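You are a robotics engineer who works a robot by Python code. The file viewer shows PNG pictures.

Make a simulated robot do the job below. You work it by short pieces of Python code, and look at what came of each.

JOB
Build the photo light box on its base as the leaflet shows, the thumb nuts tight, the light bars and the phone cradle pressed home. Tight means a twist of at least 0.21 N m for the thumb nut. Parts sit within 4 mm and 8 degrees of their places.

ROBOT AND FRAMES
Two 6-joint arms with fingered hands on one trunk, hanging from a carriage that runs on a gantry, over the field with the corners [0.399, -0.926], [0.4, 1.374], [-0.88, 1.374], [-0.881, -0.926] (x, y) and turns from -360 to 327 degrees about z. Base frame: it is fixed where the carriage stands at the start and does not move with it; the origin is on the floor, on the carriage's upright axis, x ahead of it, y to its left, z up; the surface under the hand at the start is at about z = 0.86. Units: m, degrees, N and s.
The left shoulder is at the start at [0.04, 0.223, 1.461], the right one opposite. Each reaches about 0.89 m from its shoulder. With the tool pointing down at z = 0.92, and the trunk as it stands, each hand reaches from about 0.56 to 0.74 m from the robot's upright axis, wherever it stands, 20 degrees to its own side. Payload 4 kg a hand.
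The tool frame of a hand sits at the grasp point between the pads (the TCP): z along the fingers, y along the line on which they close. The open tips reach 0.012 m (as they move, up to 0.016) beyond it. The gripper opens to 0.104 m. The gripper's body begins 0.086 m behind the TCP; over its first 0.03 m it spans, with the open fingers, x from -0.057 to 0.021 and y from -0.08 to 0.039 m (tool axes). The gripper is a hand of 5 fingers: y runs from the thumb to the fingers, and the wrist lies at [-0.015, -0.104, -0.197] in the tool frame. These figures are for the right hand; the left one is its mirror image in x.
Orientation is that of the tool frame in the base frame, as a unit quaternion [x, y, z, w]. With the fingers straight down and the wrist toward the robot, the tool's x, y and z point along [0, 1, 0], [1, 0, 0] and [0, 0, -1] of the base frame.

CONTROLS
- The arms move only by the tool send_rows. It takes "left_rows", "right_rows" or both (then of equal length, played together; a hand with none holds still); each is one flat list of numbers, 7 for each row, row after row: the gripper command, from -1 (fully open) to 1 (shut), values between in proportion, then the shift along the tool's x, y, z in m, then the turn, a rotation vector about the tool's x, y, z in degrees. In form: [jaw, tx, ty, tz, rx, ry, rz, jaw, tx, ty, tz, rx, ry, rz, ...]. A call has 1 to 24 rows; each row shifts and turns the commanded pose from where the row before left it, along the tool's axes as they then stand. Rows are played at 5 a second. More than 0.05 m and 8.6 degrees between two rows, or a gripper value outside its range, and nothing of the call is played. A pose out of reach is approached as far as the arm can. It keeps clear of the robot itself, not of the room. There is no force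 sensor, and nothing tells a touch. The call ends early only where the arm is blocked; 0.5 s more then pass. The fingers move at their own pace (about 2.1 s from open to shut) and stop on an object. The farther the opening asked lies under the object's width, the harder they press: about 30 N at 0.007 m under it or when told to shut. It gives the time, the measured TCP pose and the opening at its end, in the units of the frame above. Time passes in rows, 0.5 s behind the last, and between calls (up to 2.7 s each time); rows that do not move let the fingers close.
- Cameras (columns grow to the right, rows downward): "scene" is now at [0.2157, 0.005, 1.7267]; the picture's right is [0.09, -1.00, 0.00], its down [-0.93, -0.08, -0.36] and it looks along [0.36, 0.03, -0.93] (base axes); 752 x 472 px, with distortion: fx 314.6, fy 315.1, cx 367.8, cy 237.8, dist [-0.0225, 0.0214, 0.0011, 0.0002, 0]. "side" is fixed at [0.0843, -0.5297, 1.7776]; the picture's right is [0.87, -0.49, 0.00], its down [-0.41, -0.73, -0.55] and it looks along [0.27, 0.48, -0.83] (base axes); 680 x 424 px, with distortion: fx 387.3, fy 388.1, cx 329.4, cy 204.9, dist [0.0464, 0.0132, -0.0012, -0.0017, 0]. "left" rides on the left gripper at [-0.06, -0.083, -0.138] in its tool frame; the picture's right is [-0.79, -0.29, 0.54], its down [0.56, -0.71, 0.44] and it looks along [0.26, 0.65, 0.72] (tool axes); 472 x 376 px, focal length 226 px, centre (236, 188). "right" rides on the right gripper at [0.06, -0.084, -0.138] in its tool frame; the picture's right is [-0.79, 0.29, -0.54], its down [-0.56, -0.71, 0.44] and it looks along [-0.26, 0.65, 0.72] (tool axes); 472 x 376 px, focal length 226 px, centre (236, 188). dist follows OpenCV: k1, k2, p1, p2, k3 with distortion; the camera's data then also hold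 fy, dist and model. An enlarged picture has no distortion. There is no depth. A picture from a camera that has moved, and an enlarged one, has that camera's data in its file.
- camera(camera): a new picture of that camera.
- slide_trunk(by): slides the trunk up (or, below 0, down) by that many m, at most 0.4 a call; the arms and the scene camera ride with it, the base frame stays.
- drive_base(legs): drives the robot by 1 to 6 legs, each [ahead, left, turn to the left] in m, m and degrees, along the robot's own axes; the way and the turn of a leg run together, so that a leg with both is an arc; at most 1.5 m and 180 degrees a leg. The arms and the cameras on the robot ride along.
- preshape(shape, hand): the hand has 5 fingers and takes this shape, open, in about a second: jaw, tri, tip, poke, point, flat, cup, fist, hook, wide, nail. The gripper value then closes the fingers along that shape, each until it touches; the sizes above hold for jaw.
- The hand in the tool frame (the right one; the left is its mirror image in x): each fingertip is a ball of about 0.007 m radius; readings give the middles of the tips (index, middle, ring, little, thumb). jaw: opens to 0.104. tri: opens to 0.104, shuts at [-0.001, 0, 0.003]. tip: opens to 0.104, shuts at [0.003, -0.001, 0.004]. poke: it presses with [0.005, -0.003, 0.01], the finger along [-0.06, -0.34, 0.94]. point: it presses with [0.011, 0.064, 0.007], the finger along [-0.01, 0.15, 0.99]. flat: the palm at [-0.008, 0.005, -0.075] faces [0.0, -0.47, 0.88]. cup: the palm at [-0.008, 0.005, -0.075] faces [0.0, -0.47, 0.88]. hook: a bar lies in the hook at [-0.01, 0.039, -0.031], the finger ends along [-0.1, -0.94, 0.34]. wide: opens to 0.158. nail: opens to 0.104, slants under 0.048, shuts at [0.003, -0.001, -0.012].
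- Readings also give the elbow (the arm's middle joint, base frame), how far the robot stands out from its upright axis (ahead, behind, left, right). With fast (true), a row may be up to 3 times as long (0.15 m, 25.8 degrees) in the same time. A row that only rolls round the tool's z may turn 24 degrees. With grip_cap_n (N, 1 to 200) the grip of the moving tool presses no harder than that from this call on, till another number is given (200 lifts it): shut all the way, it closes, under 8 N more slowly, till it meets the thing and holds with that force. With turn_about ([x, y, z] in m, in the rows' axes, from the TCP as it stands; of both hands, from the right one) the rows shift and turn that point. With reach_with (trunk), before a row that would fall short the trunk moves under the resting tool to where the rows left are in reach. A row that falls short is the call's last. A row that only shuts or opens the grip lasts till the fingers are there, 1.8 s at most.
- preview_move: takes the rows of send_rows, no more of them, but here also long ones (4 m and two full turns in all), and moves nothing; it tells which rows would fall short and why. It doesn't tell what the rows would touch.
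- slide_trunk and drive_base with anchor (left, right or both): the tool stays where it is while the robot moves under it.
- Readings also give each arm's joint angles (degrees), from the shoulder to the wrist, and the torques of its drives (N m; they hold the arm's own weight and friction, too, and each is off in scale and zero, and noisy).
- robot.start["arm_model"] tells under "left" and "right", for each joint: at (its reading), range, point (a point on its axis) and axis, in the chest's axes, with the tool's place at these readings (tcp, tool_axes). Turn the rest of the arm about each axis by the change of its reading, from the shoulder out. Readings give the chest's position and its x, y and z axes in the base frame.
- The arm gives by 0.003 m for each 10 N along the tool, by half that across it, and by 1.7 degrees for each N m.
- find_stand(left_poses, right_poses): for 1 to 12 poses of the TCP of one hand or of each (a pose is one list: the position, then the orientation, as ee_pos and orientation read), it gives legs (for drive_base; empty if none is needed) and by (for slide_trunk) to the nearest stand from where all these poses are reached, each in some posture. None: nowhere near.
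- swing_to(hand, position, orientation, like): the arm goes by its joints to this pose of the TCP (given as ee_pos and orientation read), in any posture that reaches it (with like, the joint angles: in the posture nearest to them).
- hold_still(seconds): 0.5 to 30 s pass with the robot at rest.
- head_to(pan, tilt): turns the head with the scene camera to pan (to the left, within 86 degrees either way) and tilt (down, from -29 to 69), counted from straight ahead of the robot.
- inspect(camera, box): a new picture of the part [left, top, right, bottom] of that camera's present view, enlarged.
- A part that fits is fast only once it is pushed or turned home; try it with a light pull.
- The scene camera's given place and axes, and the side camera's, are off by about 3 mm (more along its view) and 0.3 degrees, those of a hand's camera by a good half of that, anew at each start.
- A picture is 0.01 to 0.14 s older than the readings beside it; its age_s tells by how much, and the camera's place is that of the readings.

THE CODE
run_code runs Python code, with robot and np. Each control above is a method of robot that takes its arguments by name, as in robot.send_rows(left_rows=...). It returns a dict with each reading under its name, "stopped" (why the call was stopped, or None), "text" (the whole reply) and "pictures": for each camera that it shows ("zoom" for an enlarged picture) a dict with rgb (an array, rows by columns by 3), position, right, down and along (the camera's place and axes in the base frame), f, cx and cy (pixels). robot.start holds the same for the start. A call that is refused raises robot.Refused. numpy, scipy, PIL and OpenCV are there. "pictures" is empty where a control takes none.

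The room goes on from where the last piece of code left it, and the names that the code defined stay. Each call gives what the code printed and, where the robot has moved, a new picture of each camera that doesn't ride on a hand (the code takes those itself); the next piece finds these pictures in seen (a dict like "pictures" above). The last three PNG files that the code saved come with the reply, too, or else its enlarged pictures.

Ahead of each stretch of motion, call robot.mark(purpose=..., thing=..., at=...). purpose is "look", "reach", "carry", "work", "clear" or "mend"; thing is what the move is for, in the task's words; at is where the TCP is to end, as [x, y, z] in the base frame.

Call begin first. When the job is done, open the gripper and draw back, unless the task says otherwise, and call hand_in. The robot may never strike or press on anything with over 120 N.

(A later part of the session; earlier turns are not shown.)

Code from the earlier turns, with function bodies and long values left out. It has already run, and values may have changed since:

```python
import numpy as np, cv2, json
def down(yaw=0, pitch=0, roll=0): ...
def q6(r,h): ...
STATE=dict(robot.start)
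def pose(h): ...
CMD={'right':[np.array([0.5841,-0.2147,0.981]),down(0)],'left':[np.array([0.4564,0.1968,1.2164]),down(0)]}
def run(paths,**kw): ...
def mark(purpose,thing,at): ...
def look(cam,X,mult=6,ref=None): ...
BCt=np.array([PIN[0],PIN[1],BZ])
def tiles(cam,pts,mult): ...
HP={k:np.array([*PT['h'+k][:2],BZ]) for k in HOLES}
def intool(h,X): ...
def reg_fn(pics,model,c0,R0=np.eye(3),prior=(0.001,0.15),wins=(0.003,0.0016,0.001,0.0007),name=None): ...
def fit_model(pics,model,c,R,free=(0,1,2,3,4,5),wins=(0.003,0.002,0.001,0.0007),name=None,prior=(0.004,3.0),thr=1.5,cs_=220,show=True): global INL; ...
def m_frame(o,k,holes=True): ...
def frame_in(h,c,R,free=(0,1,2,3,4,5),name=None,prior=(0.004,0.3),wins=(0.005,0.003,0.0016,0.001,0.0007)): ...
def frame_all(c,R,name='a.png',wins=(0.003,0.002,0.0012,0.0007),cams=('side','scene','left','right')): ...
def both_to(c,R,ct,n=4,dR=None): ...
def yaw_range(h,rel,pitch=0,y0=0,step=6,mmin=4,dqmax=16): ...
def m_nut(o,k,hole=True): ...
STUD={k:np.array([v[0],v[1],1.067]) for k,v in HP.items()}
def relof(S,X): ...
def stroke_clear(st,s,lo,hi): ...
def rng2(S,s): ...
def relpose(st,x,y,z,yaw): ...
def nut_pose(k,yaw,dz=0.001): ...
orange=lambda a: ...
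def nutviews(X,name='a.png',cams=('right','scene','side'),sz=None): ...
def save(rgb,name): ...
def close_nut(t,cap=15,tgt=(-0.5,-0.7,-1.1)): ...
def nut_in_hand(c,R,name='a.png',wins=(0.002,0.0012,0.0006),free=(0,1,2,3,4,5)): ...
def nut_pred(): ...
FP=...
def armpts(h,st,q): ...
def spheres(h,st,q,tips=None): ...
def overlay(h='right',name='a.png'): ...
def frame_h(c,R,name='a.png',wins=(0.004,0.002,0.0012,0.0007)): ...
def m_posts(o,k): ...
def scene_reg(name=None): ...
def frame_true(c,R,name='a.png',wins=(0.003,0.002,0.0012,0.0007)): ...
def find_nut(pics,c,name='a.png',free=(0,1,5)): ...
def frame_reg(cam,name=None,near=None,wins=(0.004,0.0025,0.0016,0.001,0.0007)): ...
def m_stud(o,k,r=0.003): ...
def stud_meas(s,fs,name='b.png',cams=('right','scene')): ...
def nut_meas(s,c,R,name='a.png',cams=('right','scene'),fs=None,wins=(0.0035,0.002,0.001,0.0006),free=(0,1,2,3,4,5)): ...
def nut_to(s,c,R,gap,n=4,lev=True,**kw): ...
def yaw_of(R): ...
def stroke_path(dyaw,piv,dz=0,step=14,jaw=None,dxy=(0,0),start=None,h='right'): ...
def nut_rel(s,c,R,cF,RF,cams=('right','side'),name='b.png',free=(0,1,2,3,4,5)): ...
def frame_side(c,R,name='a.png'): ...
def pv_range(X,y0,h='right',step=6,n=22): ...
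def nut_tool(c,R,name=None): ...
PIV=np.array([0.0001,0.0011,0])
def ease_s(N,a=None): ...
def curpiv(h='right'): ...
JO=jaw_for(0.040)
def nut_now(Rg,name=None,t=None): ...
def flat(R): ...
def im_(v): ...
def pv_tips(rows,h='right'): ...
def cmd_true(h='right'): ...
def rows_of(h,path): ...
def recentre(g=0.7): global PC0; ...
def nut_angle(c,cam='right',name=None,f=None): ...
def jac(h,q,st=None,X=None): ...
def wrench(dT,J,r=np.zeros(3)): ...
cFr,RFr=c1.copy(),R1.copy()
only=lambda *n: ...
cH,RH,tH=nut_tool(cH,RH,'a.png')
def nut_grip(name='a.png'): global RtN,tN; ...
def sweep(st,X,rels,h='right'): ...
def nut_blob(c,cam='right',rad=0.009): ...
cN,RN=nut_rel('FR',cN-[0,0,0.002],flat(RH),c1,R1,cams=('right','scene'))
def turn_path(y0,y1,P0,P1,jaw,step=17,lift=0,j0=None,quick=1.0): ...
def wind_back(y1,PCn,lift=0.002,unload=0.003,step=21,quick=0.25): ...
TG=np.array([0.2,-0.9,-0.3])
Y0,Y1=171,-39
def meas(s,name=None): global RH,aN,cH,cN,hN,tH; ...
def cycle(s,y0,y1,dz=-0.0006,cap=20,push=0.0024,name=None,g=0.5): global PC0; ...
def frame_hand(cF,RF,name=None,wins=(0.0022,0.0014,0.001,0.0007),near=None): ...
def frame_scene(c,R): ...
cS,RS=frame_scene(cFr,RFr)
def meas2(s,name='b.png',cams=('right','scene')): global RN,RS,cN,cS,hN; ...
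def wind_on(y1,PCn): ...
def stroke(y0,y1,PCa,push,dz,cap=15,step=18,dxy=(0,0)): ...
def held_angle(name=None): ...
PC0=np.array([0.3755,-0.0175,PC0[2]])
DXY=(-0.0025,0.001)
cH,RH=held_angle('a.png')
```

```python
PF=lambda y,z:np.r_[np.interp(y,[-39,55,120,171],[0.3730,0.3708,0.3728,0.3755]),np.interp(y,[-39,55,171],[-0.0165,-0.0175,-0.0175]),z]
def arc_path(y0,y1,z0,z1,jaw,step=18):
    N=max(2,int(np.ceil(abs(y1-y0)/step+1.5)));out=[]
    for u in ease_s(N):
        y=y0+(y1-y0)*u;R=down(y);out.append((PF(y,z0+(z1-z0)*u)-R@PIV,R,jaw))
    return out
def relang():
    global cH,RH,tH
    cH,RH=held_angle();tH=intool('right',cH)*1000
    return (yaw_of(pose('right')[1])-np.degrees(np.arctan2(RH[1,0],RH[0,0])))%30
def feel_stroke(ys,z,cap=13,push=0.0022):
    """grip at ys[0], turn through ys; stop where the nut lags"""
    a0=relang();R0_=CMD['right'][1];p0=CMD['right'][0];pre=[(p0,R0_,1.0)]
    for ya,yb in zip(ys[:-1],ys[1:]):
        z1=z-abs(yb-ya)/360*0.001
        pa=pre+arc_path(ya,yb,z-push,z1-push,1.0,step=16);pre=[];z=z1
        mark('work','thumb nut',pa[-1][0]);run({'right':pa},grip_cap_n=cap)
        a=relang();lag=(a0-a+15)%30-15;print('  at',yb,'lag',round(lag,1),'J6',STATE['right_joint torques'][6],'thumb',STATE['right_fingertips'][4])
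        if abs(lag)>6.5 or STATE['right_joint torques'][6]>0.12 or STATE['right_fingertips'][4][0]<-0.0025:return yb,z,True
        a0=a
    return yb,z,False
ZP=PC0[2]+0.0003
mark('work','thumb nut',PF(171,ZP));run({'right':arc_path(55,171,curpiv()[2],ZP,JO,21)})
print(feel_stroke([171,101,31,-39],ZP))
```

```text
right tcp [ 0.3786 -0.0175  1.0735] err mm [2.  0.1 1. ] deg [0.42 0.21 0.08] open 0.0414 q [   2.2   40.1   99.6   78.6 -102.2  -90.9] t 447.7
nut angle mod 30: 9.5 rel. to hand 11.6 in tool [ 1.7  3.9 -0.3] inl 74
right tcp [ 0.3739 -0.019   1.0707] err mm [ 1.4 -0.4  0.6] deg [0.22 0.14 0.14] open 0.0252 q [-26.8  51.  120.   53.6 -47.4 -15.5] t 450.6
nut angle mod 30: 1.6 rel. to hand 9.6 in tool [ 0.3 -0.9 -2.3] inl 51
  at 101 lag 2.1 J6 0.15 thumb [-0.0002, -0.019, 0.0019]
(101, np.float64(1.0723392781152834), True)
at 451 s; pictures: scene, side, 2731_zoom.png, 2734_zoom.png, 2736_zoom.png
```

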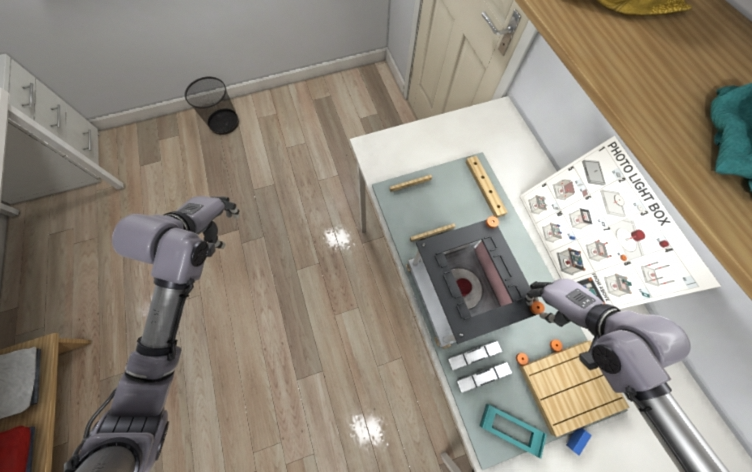

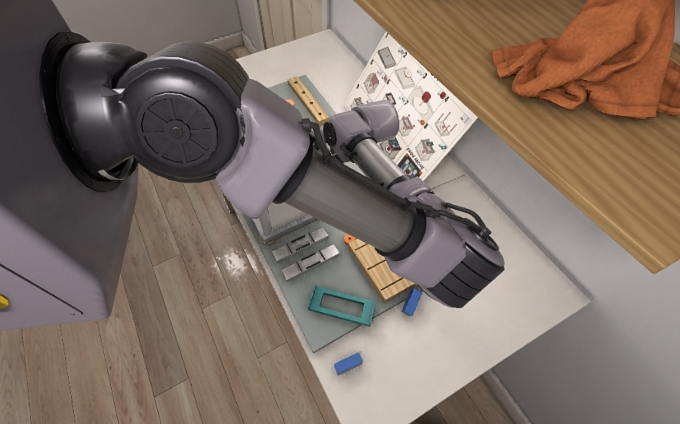

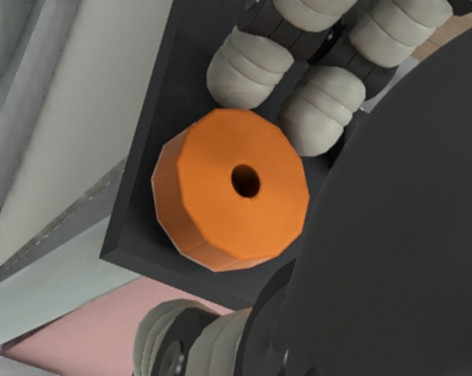

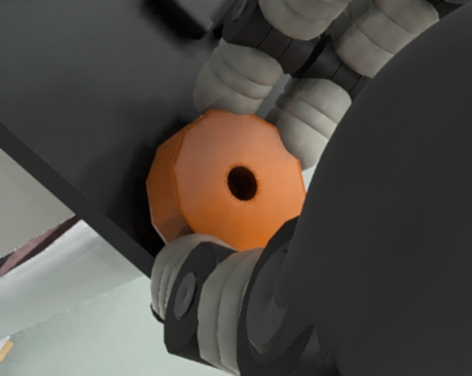

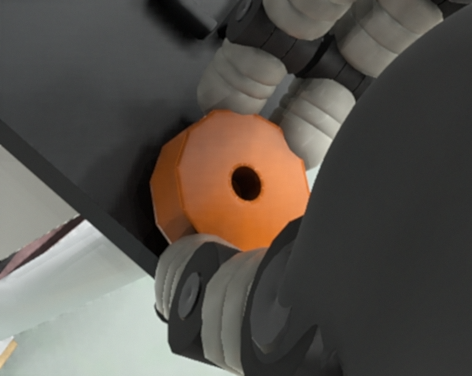

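```python
def feel_stroke(ys,z,cap=13,push=0.0022,held=False):
    a0=relang();R0_=CMD['right'][1];p0=CMD['right'][0];pre=[] if held else [(p0,R0_,1.0)]
    for ya,yb in zip(ys[:-1],ys[1:]):
        z1=z-abs(yb-ya)/360*0.001
        pa=pre+arc_path(ya,yb,z-push,z1-push,1.0,step=16);pre=[];z=z1
        mark('work','thumb nut',pa[-1][0]);run({'right':pa},grip_cap_n=cap)
        a=relang();lag=(a0-a+15)%30-15;print('  at',yb,'lag',round(lag,1),'T',STATE['right_joint torques'],'thumb',STATE['right_fingertips'][4])
        if abs(lag)>6 or STATE['right_fingertips'][4][0]<-0.002:return yb,z,True
        a0=a
    return yb,z,False
yb,ZP,seat=feel_stroke([101,31,-39],1.07234+0.0004,held=True);print(yb,ZP,seat);held_angle('a.png')
```

```text
nut angle mod 30: 0.5 rel. to hand 10.6 in tool [ 0.3 -0.9 -2.3] inl 46
right tcp [ 0.3704 -0.0178  1.0714] err mm [-0.1  0.1  1.1] deg [ 0.1  -0.06 -0.18] open 0.0242 q [-19.7  12.3 121.1 -13.2 -73.1  43.5] t 452.3
nut angle mod 30: 19.2 rel. to hand 11.6 in tool [-0.9 -0.7  0.1] inl 53
  at 31 lag -1.0 T [2.77, 2.92, -0.49, 6.25, -0.98, 0.1, 0.04] thumb [-0.0002, -0.019, 0.0019]
right tcp [ 0.373  -0.0168  1.0702] err mm [ 0.9 -0.9  0. ] deg [ 0.15 -0.05  0.18] open 0.0242 q [   0.4   -0.4  101.5  -38.2 -108.5   95.1] t 453.8
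nut angle mod 30: 9.5 rel. to hand 11.6 in tool [-1.1 -1.2 -1.6] inl 51
  at -39 lag 0.0 T [7.57, 0.75, -0.14, 6.13, -1.01, -0.15, 0.01] thumb [-0.0002, -0.019, 0.0019]
-39 1.0723511111111113 False
nut angle mod 30: 9.5 rel. to hand 11.7 in tool [-1.1 -1.2 -1.5] inl 48
at 454 s; pictures: scene, side, a.png
```

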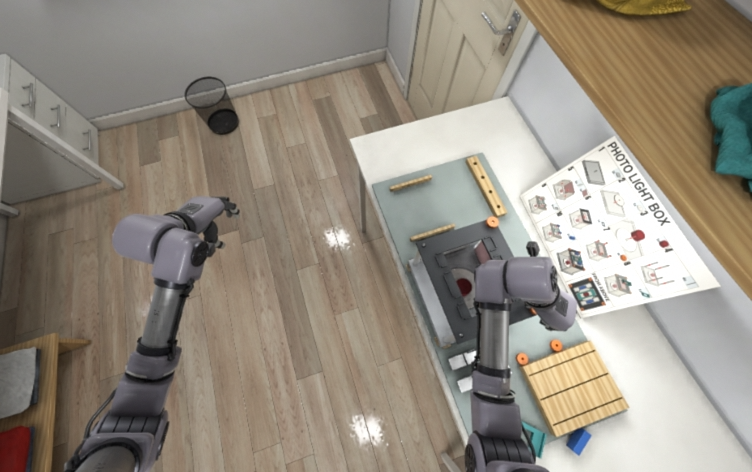

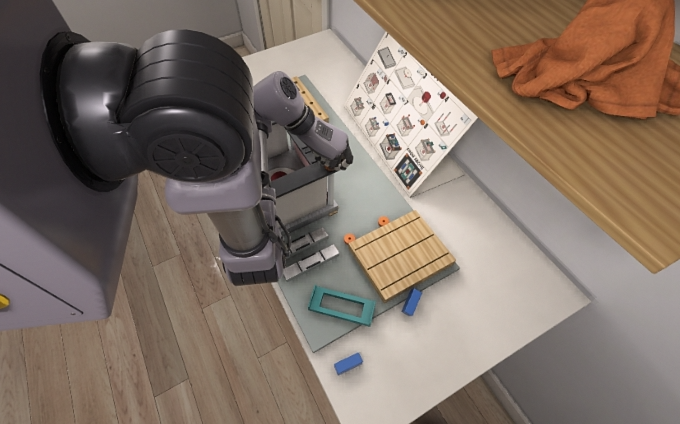

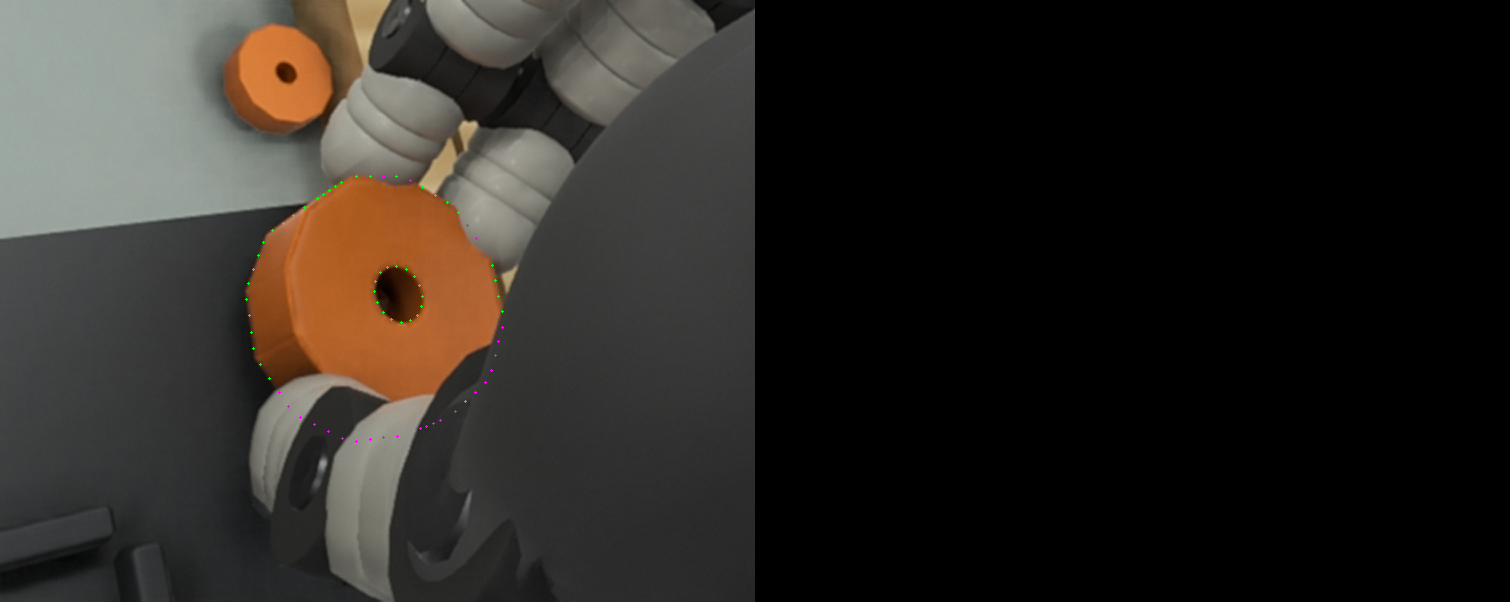

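```python
def back_to(y1,z,unload,lift=0.0015):
    p0,R0_=CMD['right'];y0=yaw_of(R0_)
    while y0>y1:y0-=360
    p1=p0+[0,0,unload];pa=[(p1,R0_,1.0),(p1,R0_,JO)] if unload else []
    ap=arc_path(y0,y1,p1[2],z,JO,21);n=len(ap)
    pa+=[(p+[0,0,lift*min(1,2*np.sin(np.pi*(i+1)/n))],R,j) for i,(p,R,j) in enumerate(ap)]
    mark('work','thumb nut',pa[-1][0]);return run({'right':pa})
back_to(55,ZP+0.0012,0.002,0);print(STATE['right_joint torques'])
meas2('FR')
```

```text
right tcp [ 0.3703 -0.017   1.0743] err mm [0.  1.5 0.7] deg [ 0.    0.   -0.02] open 0.0404 q [-25.1  26.  124.1   6.2 -63.1  29.3] t 456.8
[1.96, 6.15, -0.32, 7.28, -0.94, 0.71, 0.05]
nut angle mod 30: 8.8 rel. to hand 16.2 in tool [ 0.8 -2.8  0.9] inl 74
  camera off by [-1.6 -0.9  1.8] [-0.18 -0.39  0.02]
  camera off by [ 0.4 -1.  -1.2] [-0.   -0.08 -0.  ]
fit [ 0.3701 -0.0176  1.072 ] rot [-0.14  0.16  8.75] ['73/74', '72/74']
OVER FRAME 1.27 off hole [-1.6 -0.5] off HP [-1.  -1.3] frame [ 0.3 -0.9] 0.11
at 457 s; pictures: scene, side, b.png
```

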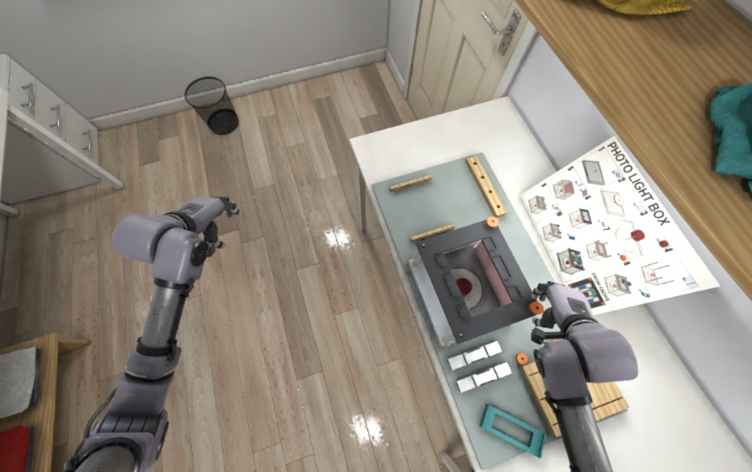

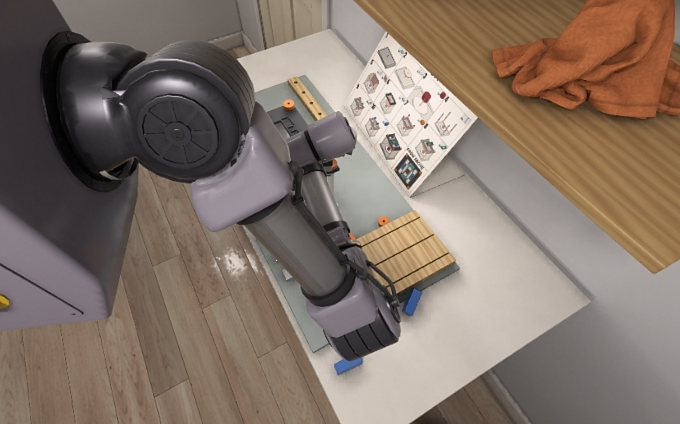

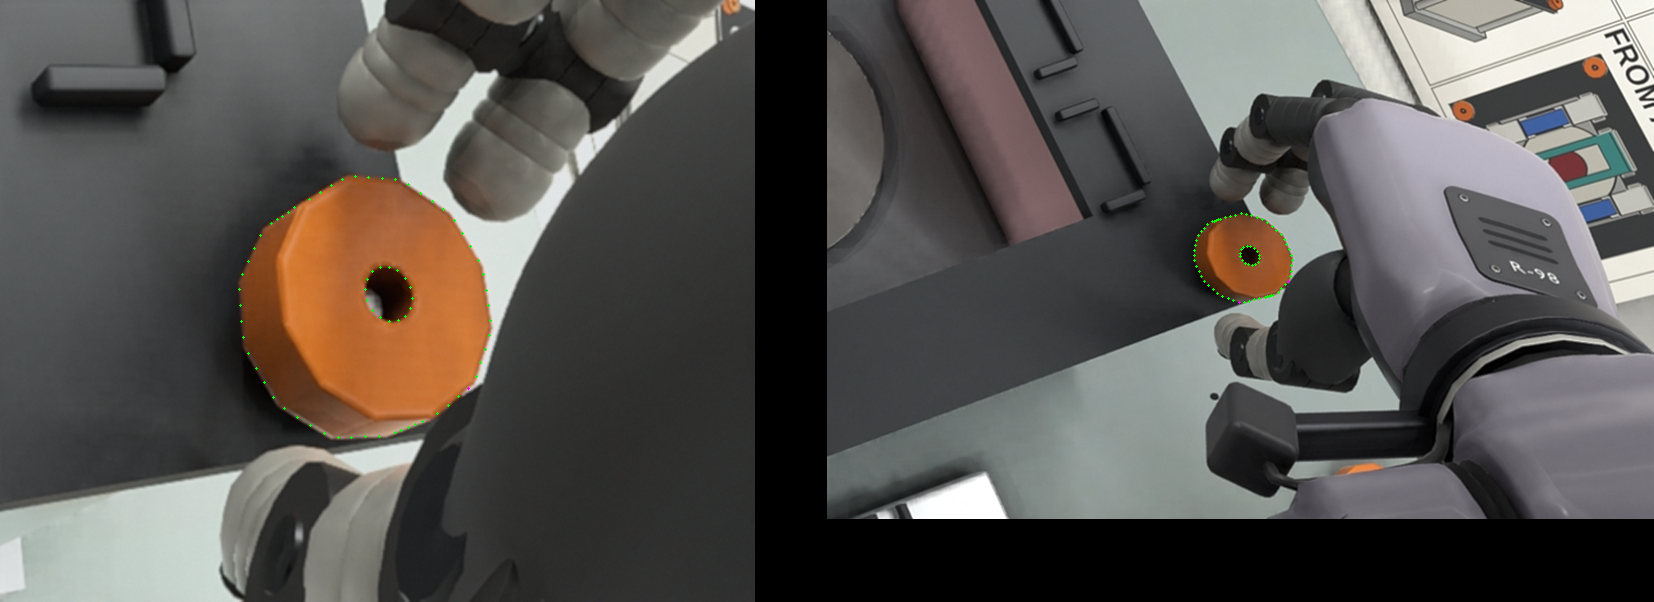

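```python
PF=lambda y,z:np.r_[np.interp(y,[-39,55,120,171],[0.3733,0.3708,0.3725,0.3745]),np.interp(y,[-39,55,171],[-0.0162,-0.0172,-0.0170]),z]
ZP=1.0724
back_to(171,ZP,0,0)
yb,ZP,seat=feel_stroke([171,101,31,-39],ZP,cap=14,push=0.0028);print(yb,ZP,seat);held_angle('a.png')
```

```text
right tcp [ 0.3751 -0.0175  1.0728] err mm [-0.5 -0.4  0.4] deg [0.42 0.21 0.08] open 0.0407 q [   2.3   39.8   99.9   78.3 -102.4  -90.6] t 458.8
nut angle mod 30: 9.1 rel. to hand 12.0 in tool [ 3.9 -0.5 -0.4] inl 74
right tcp [ 0.3728 -0.0172  1.0722] err mm [0.5 1.  2.8] deg [0.33 0.15 0.02] open 0.0234 q [-26.7  50.9 119.9  53.9 -47.5 -15.7] t 461.6
nut angle mod 30: 5.2 rel. to hand 5.8 in tool [ 1.7 -4.8  0.6] inl 56
  at 101 lag 6.2 T [1.8, 8.51, -0.41, 4.66, -0.37, 0.25, 0.07] thumb [-0.0011, -0.0192, 0.0019]
101 1.0722055555555556 True
nut angle mod 30: 5.5 rel. to hand 5.5 in tool [ 1.7 -4.8  0.5] inl 56
at 462 s; pictures: scene, side, a.png
```

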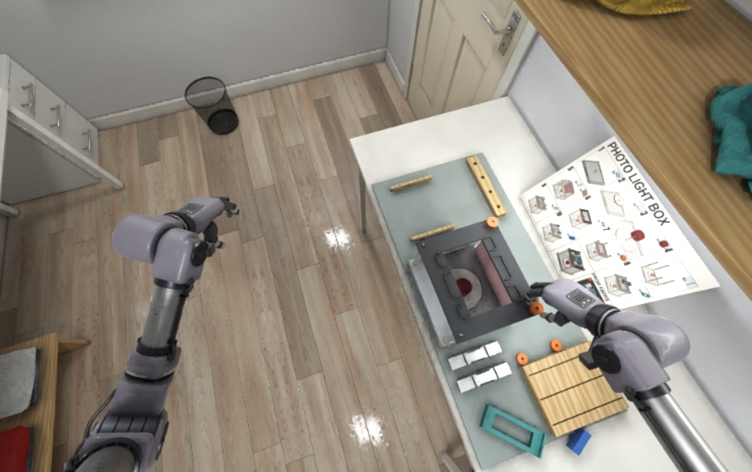

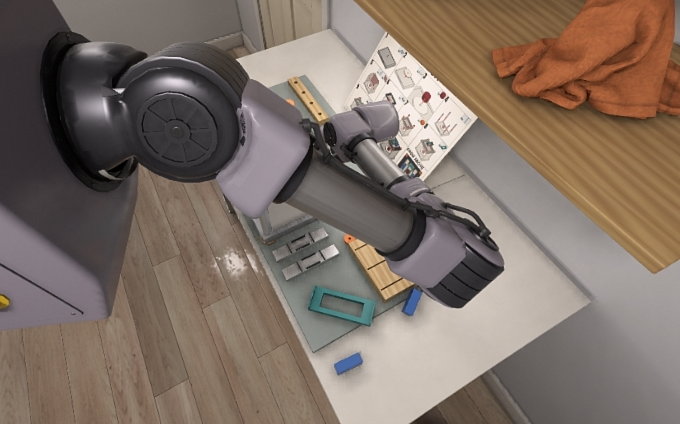

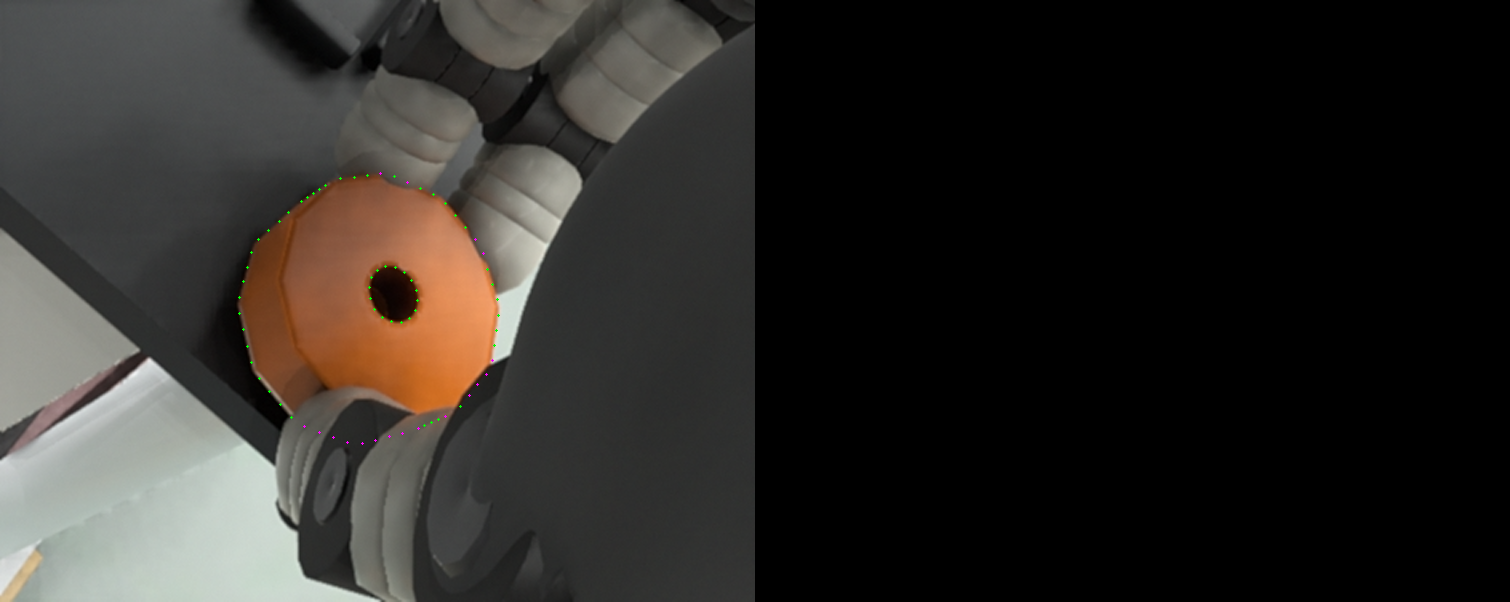

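```python
yb,ZP,seat=feel_stroke([101,79],ZP,cap=14,push=0.0028,held=True);print(yb,ZP,seat,STATE['right_fingertips'])
```

```text
nut angle mod 30: 5.3 rel. to hand 5.7 in tool [ 1.7 -4.8  0.5] inl 56
right tcp [ 0.3739 -0.0189  1.0714] err mm [ 2.6 -0.6  2.1] deg [ 0.22 -0.14  0.33] open 0.0238 q [-28.4  40.8 122.8  28.7 -50.9  10.5] t 463.0
nut angle mod 30: 15.9 rel. to hand 3.5 in tool [ 2.6 -1.2 -0.1] inl 58
  at 79 lag 2.3 T [0.88, 7.22, -0.55, 5.59, -0.21, 0.2, 0.24] thumb [-0.0011, -0.0192, 0.0019]
79 1.0721444444444446 False [[0.0076, 0.0186, 0.0026], [-0.0101, 0.0161, 0.0043], [-0.0273, -0.0054, -0.0661], [-0.0426, -0.0064, -0.0711], [-0.0011, -0.0192, 0.0019]]
at 463 s; pictures: scene, side, 2805_zoom.png, 2808_zoom.png, 2810_zoom.png
```

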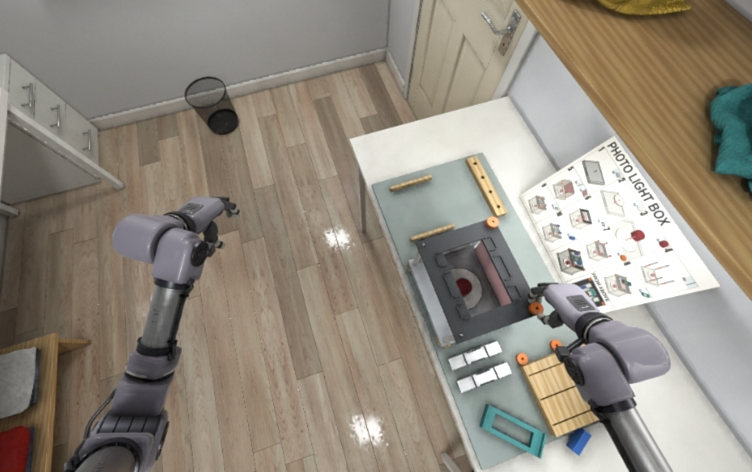

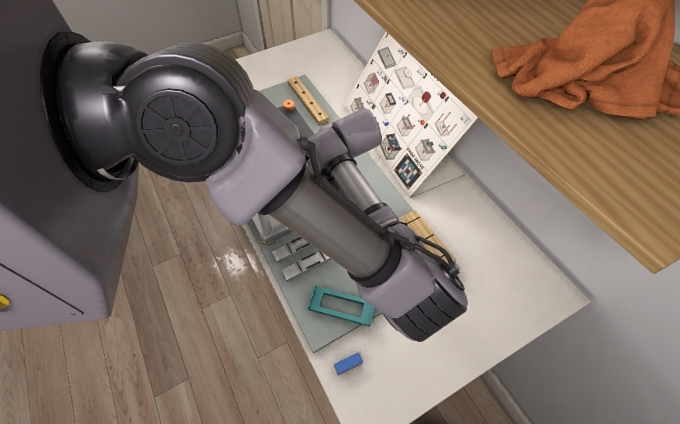

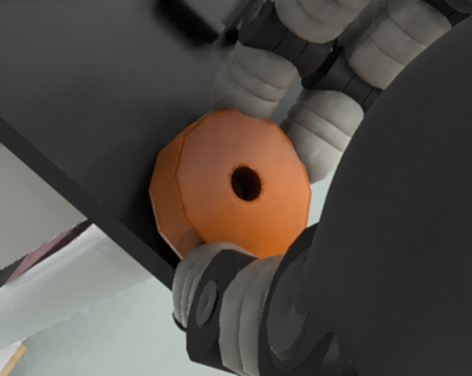

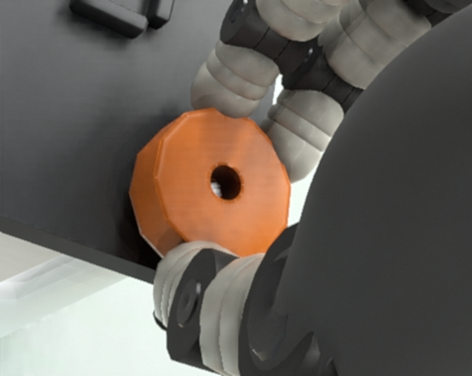

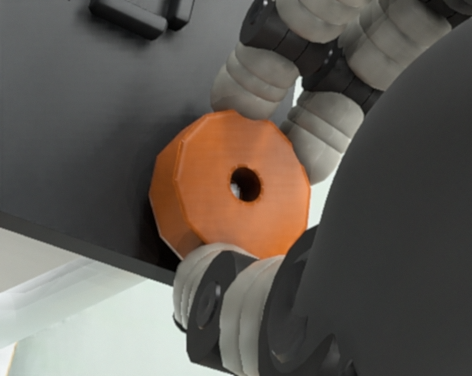

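```python
yb,ZP,seat=feel_stroke([79,40,0,-39],ZP,cap=14,push=0.0026,held=True);print(yb,ZP,seat,STATE['right_fingertips']);held_angle('a.png')
```

```text
nut angle mod 30: 15.8 rel. to hand 3.5 in tool [ 2.6 -1.2 -0.1] inl 58
right tcp [ 0.3714 -0.0187  1.0699] err mm [ 1.  -0.9  0.5] deg [ 0.31 -0.15  0.46] open 0.0242 q [-22.3  17.8 122.4  -5.6 -68.4  38.4] t 464.3
nut angle mod 30: 13.9 rel. to hand 26.5 in tool [ 0.7 -2.  -2.6] inl 62
  at 40 lag 7.0 T [2.79, 3.32, 0.1, 7.2, -0.27, 0.45, 0.31] thumb [-0.0021, -0.0192, 0.0018]
40 1.0720361111111112 True [[0.0076, 0.0186, 0.0026], [-0.0101, 0.0161, 0.0043], [-0.0273, -0.0054, -0.0661], [-0.0426, -0.0064, -0.0711], [-0.0021, -0.0192, 0.0018]]
nut angle mod 30: 13.7 rel. to hand 26.8 in tool [ 0.7 -1.9 -2.5] inl 61
at 464 s; pictures: scene, side, a.png
```

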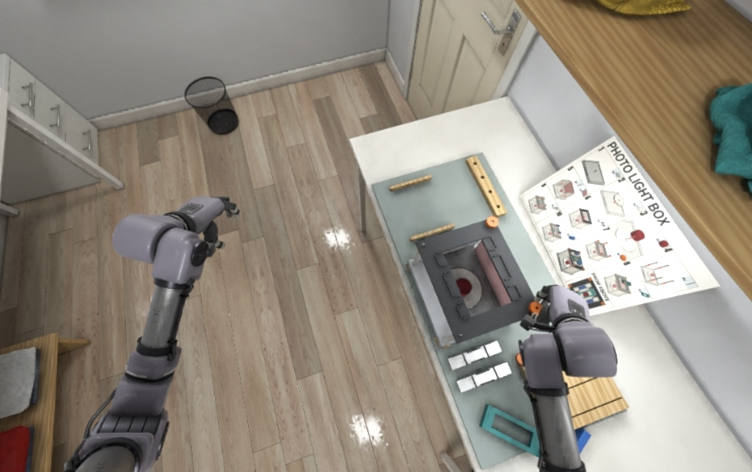

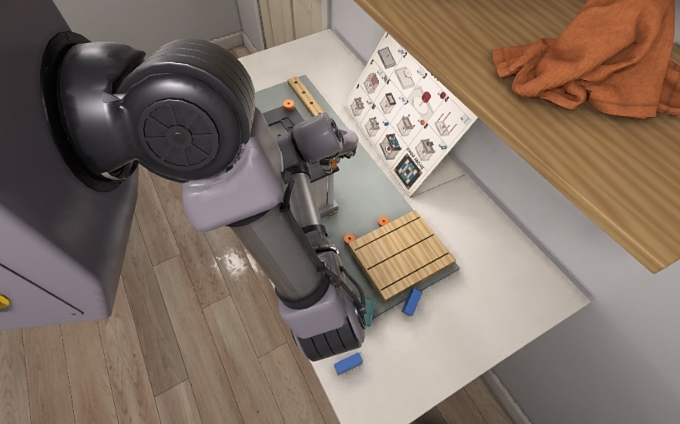

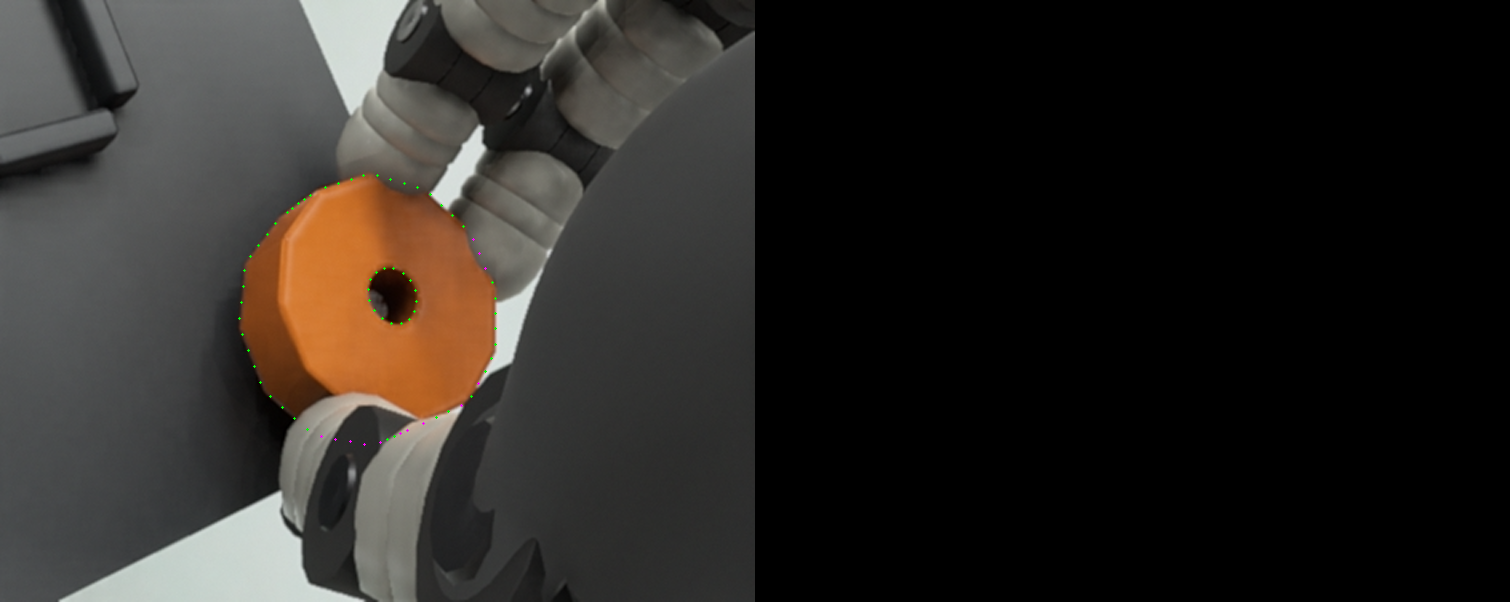

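```python
J,tc=jac('right',q6(STATE,'right'));print(J.round(3))
T=np.array(STATE['right_joint torques']);Tb=np.array([2.4,4.6,-0.4,7.1,-0.96,0.6,0.04])
W=wrench(T-Tb,J,np.array([0,0,-0.003]))
meas2('FR')
```

```text
[[ 0.187  0.311 -0.06  -0.176  0.024 -0.014]
 [ 0.431 -0.071  0.201  0.06   0.2    0.035]
 [ 0.318  0.141  0.389 -0.106  0.091  0.009]
 [ 0.918 -0.368  0.92   0.237  0.885  0.46 ]
 [-0.397 -0.849 -0.272  0.96  -0.278  0.396]
 [ 0.     0.379  0.283  0.152  0.374 -0.795]]
force [-3.2  0.9 -0.5] twist -0.247 +- 0.074
nut angle mod 30: 13.9 rel. to hand 26.6 in tool [ 0.7 -2.  -2.6] inl 62
  camera off by [ 0.2 -1.4  0.7] [-0.15 -0.18  0.29]
  camera off by [ 0.4 -1.  -1.1] [-0.   -0.08 -0.  ]
fit [ 0.3699 -0.0176  1.0723] rot [-0.47  0.31 13.55] ['61/74', '51/74']
OVER FRAME 1.31 off hole [-1.5 -0.5] off HP [-1.2 -1.3] frame [ 0.5 -0.5] -0.17
at 464 s; pictures: b.png
```

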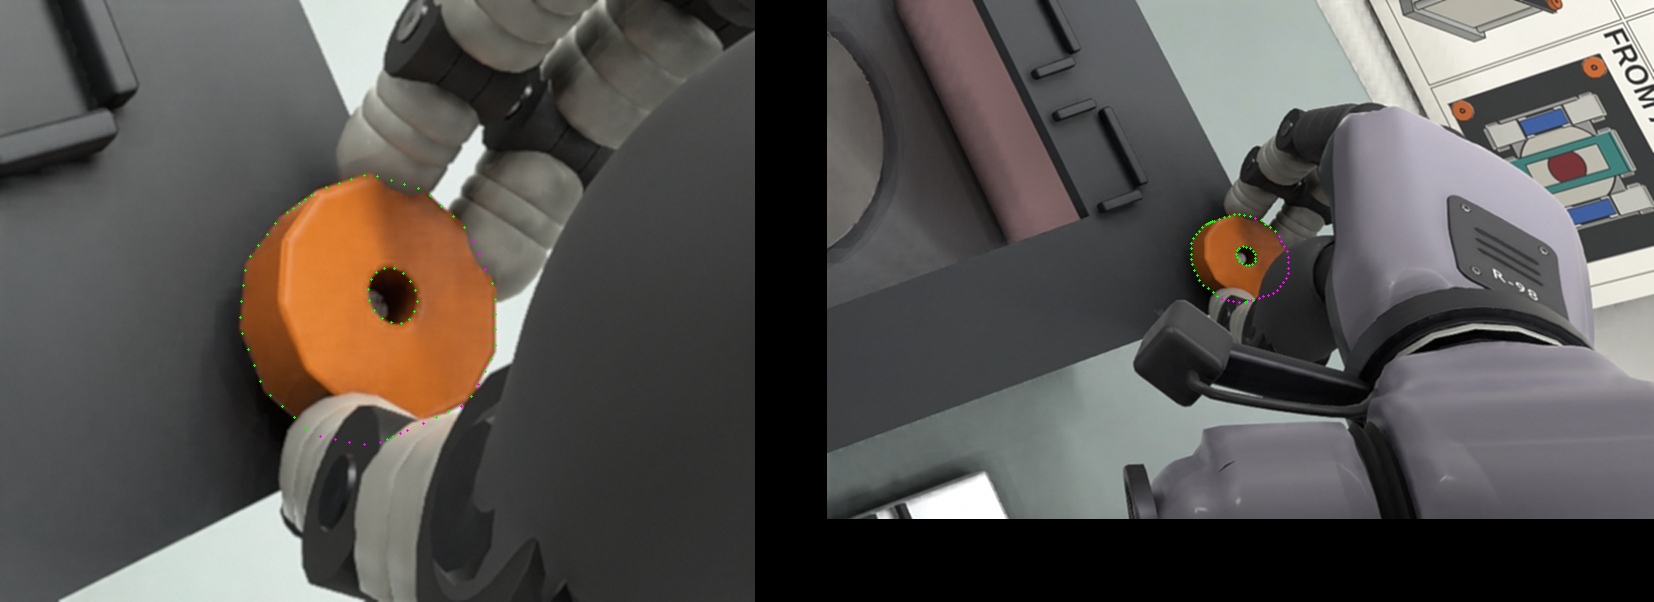

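```python
Pn=curpiv();p0,R0_=CMD['right']
run({'right':[(p0,R0_,1.0)]+turn_path(40,31,Pn,Pn+[0.0008,0.0005,0.0006],1.0,step=6)},grip_cap_n=22)
T=np.array(STATE['right_joint torques']);print(T,STATE['right_fingertips'])
J,tc=jac('right',q6(STATE,'right'));Tb=np.array([2.77,3.6,-0.4,7.0,-0.98,0.5,0.04]);W=wrench(T-Tb,J,np.array([0,0,-0.003]))
held_angle('a.png');cS,RS=frame_scene(cFr,RFr);print(((cS-BCt)*1000).round(1),yaw_of(RS)-90)
```

```text
right tcp [ 0.3717 -0.019   1.0702] err mm [ 0.6 -1.8  0.2] deg [ 0.09 -0.31  0.69] open 0.0201 q [-20.1  13.1 121.1 -12.6 -72.5  43.5] t 465.5
[ 3.98  1.92  0.3   6.91 -0.17  0.83  0.43] [[0.0068, 0.0176, 0.0032], [-0.0104, 0.0151, 0.004], [-0.0273, -0.0054, -0.0661], [-0.0426, -0.0064, -0.0711], [-0.0015, -0.0188, 0.0028]]
force [-2.3  3.7 -1.7] twist -0.31 +- 0.073
nut angle mod 30: 2.6 rel. to hand 29.1 in tool [ 1.3 -2.3 -1.2] inl 58
[  0.7  -0.4 157.9] -0.15443612792287809
at 465 s; pictures: scene, side, a.png
```

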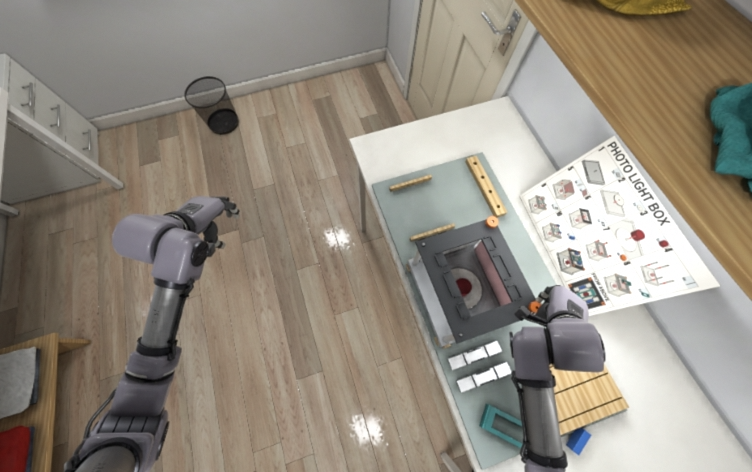

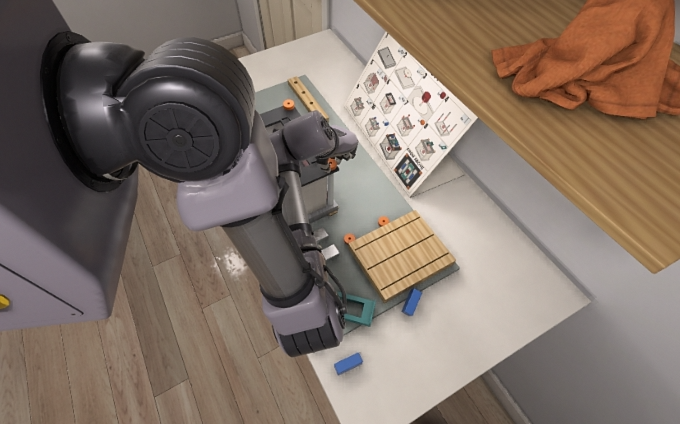

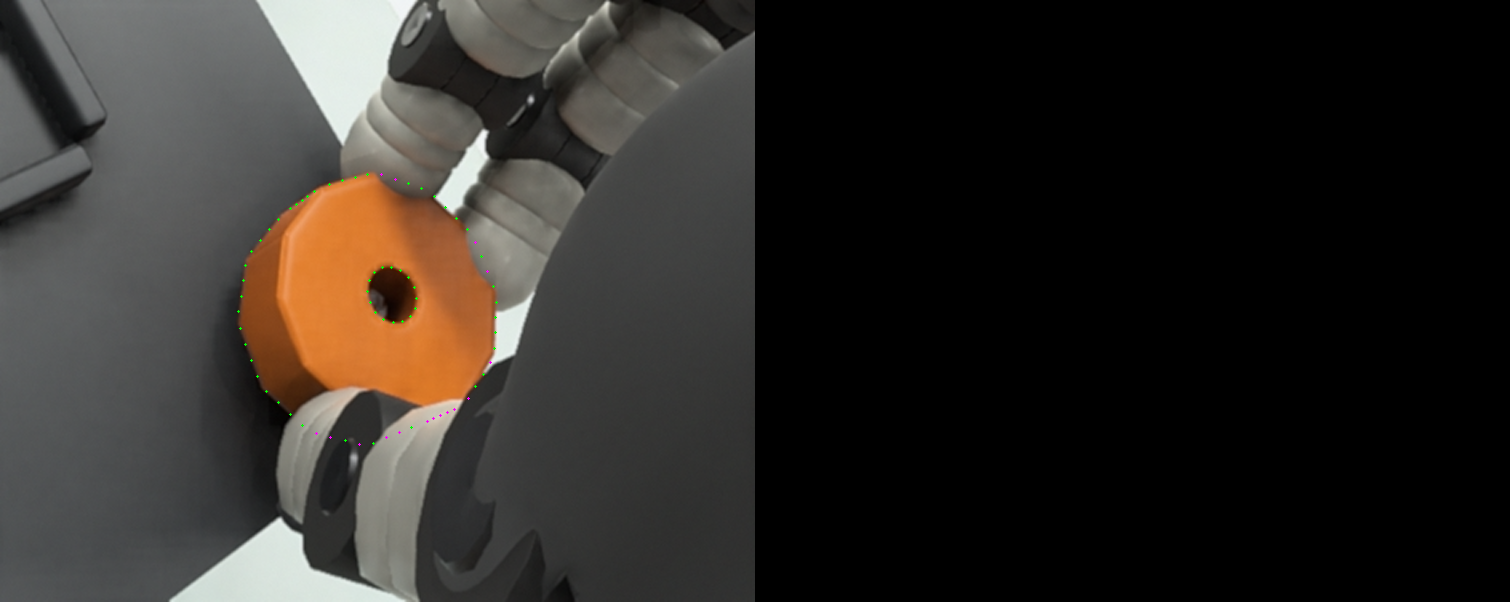

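```python
Pn=curpiv();p0,R0_=CMD['right']
run({'right':[(p0,R0_,1.0)]+turn_path(31,19,Pn,Pn+[0.0005,0.0003,0.0],1.0,step=6)},grip_cap_n=26)
T=np.array(STATE['right_joint torques']);print(T,STATE['right_fingertips'])
J,tc=jac('right',q6(STATE,'right'));Tb=np.array([3.5,2.6,-0.4,6.9,-0.98,0.4,0.04]);W=wrench(T-Tb,J,np.array([0,0,-0.003]))
held_angle('a.png');cS,RS=frame_scene(cFr,RFr);print(((cS-BCt)*1000).round(1),yaw_of(RS)-90)
```

```text
right tcp [ 0.3712 -0.0191  1.0701] err mm [-0.3 -2.4  0.1] deg [-0.29 -0.21  0.28] open 0.019 q [-16.7   7.7 118.7 -21.4 -78.   51. ] t 466.8
[ 4.92  0.85 -0.57  7.   -0.13  1.25  0.44] [[0.007, 0.0187, 0.0047], [-0.0103, 0.014, 0.0036], [-0.0273, -0.0054, -0.0661], [-0.0426, -0.0064, -0.0711], [-0.0004, -0.0179, 0.0015]]
force [-1.5  5.6 -1.8] twist -0.245 +- 0.072
nut angle mod 30: 21.2 rel. to hand 28.1 in tool [ 1.8 -1.6 -1.5] inl 59
[  0.4  -0.1 157.8] -0.11715464899437222
at 467 s; pictures: scene, side, a.png
```

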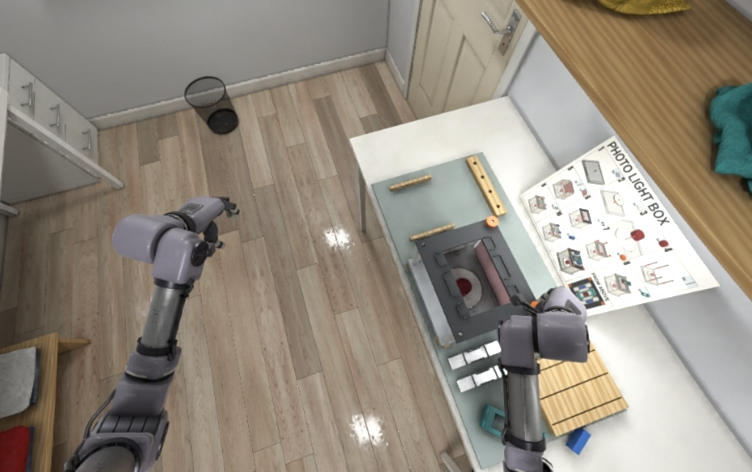

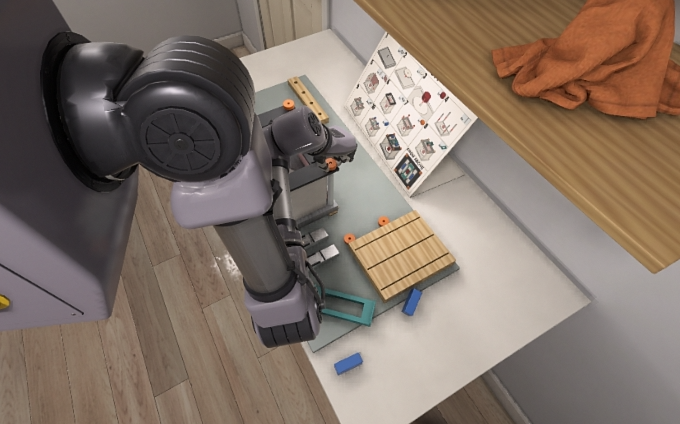

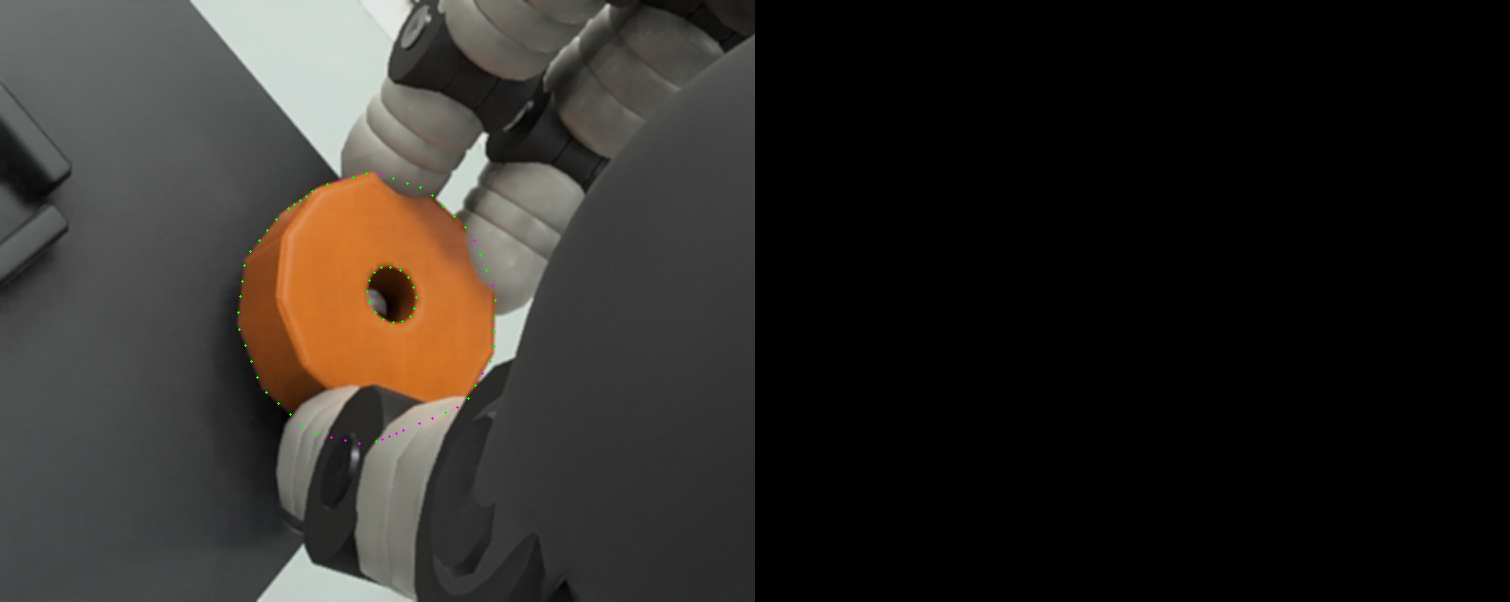

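```python
def tighten_step(dy,d,cap,Tb):
    Pn=curpiv();y0=yaw_of(CMD['right'][1])
    run({'right':turn_path(y0,y0-dy,Pn,Pn+np.array(d)/1000,1.0,step=6)},grip_cap_n=cap)
    T=np.array(STATE['right_joint torques']);print(T,np.array(STATE['right_fingertips'])[[0,1,4]].tolist())
    J,tc=jac('right',q6(STATE,'right'));W=wrench(T-np.array(Tb),J,np.array([0,0,-0.003]))
    held_angle('a.png');return W
W=tighten_step(14,[0.3,-2.2,0],26,[4.3,2.0,-0.3,6.8,-0.98,0.3,0.04])
```

```text
right tcp [ 0.3715 -0.0204  1.0715] err mm [-0.2 -1.8  1.5] deg [ 0.09 -0.24  0.84] open 0.0192 q [-13.5   3.8 115.6 -28.8 -83.9  60.8] t 468.0
[ 4.87  1.18 -0.13  6.83 -0.71  0.58  0.37] [[0.007, 0.0187, 0.0047], [-0.0103, 0.014, 0.0036], [0.0001, -0.0179, 0.0014]]
force [-0.4  2.3 -0.7] twist -0.31 +- 0.072
nut angle mod 30: 9.5 rel. to hand 26.3 in tool [ 3.4 -1.9 -1.1] inl 59
at 468 s; pictures: scene, side, a.png
```

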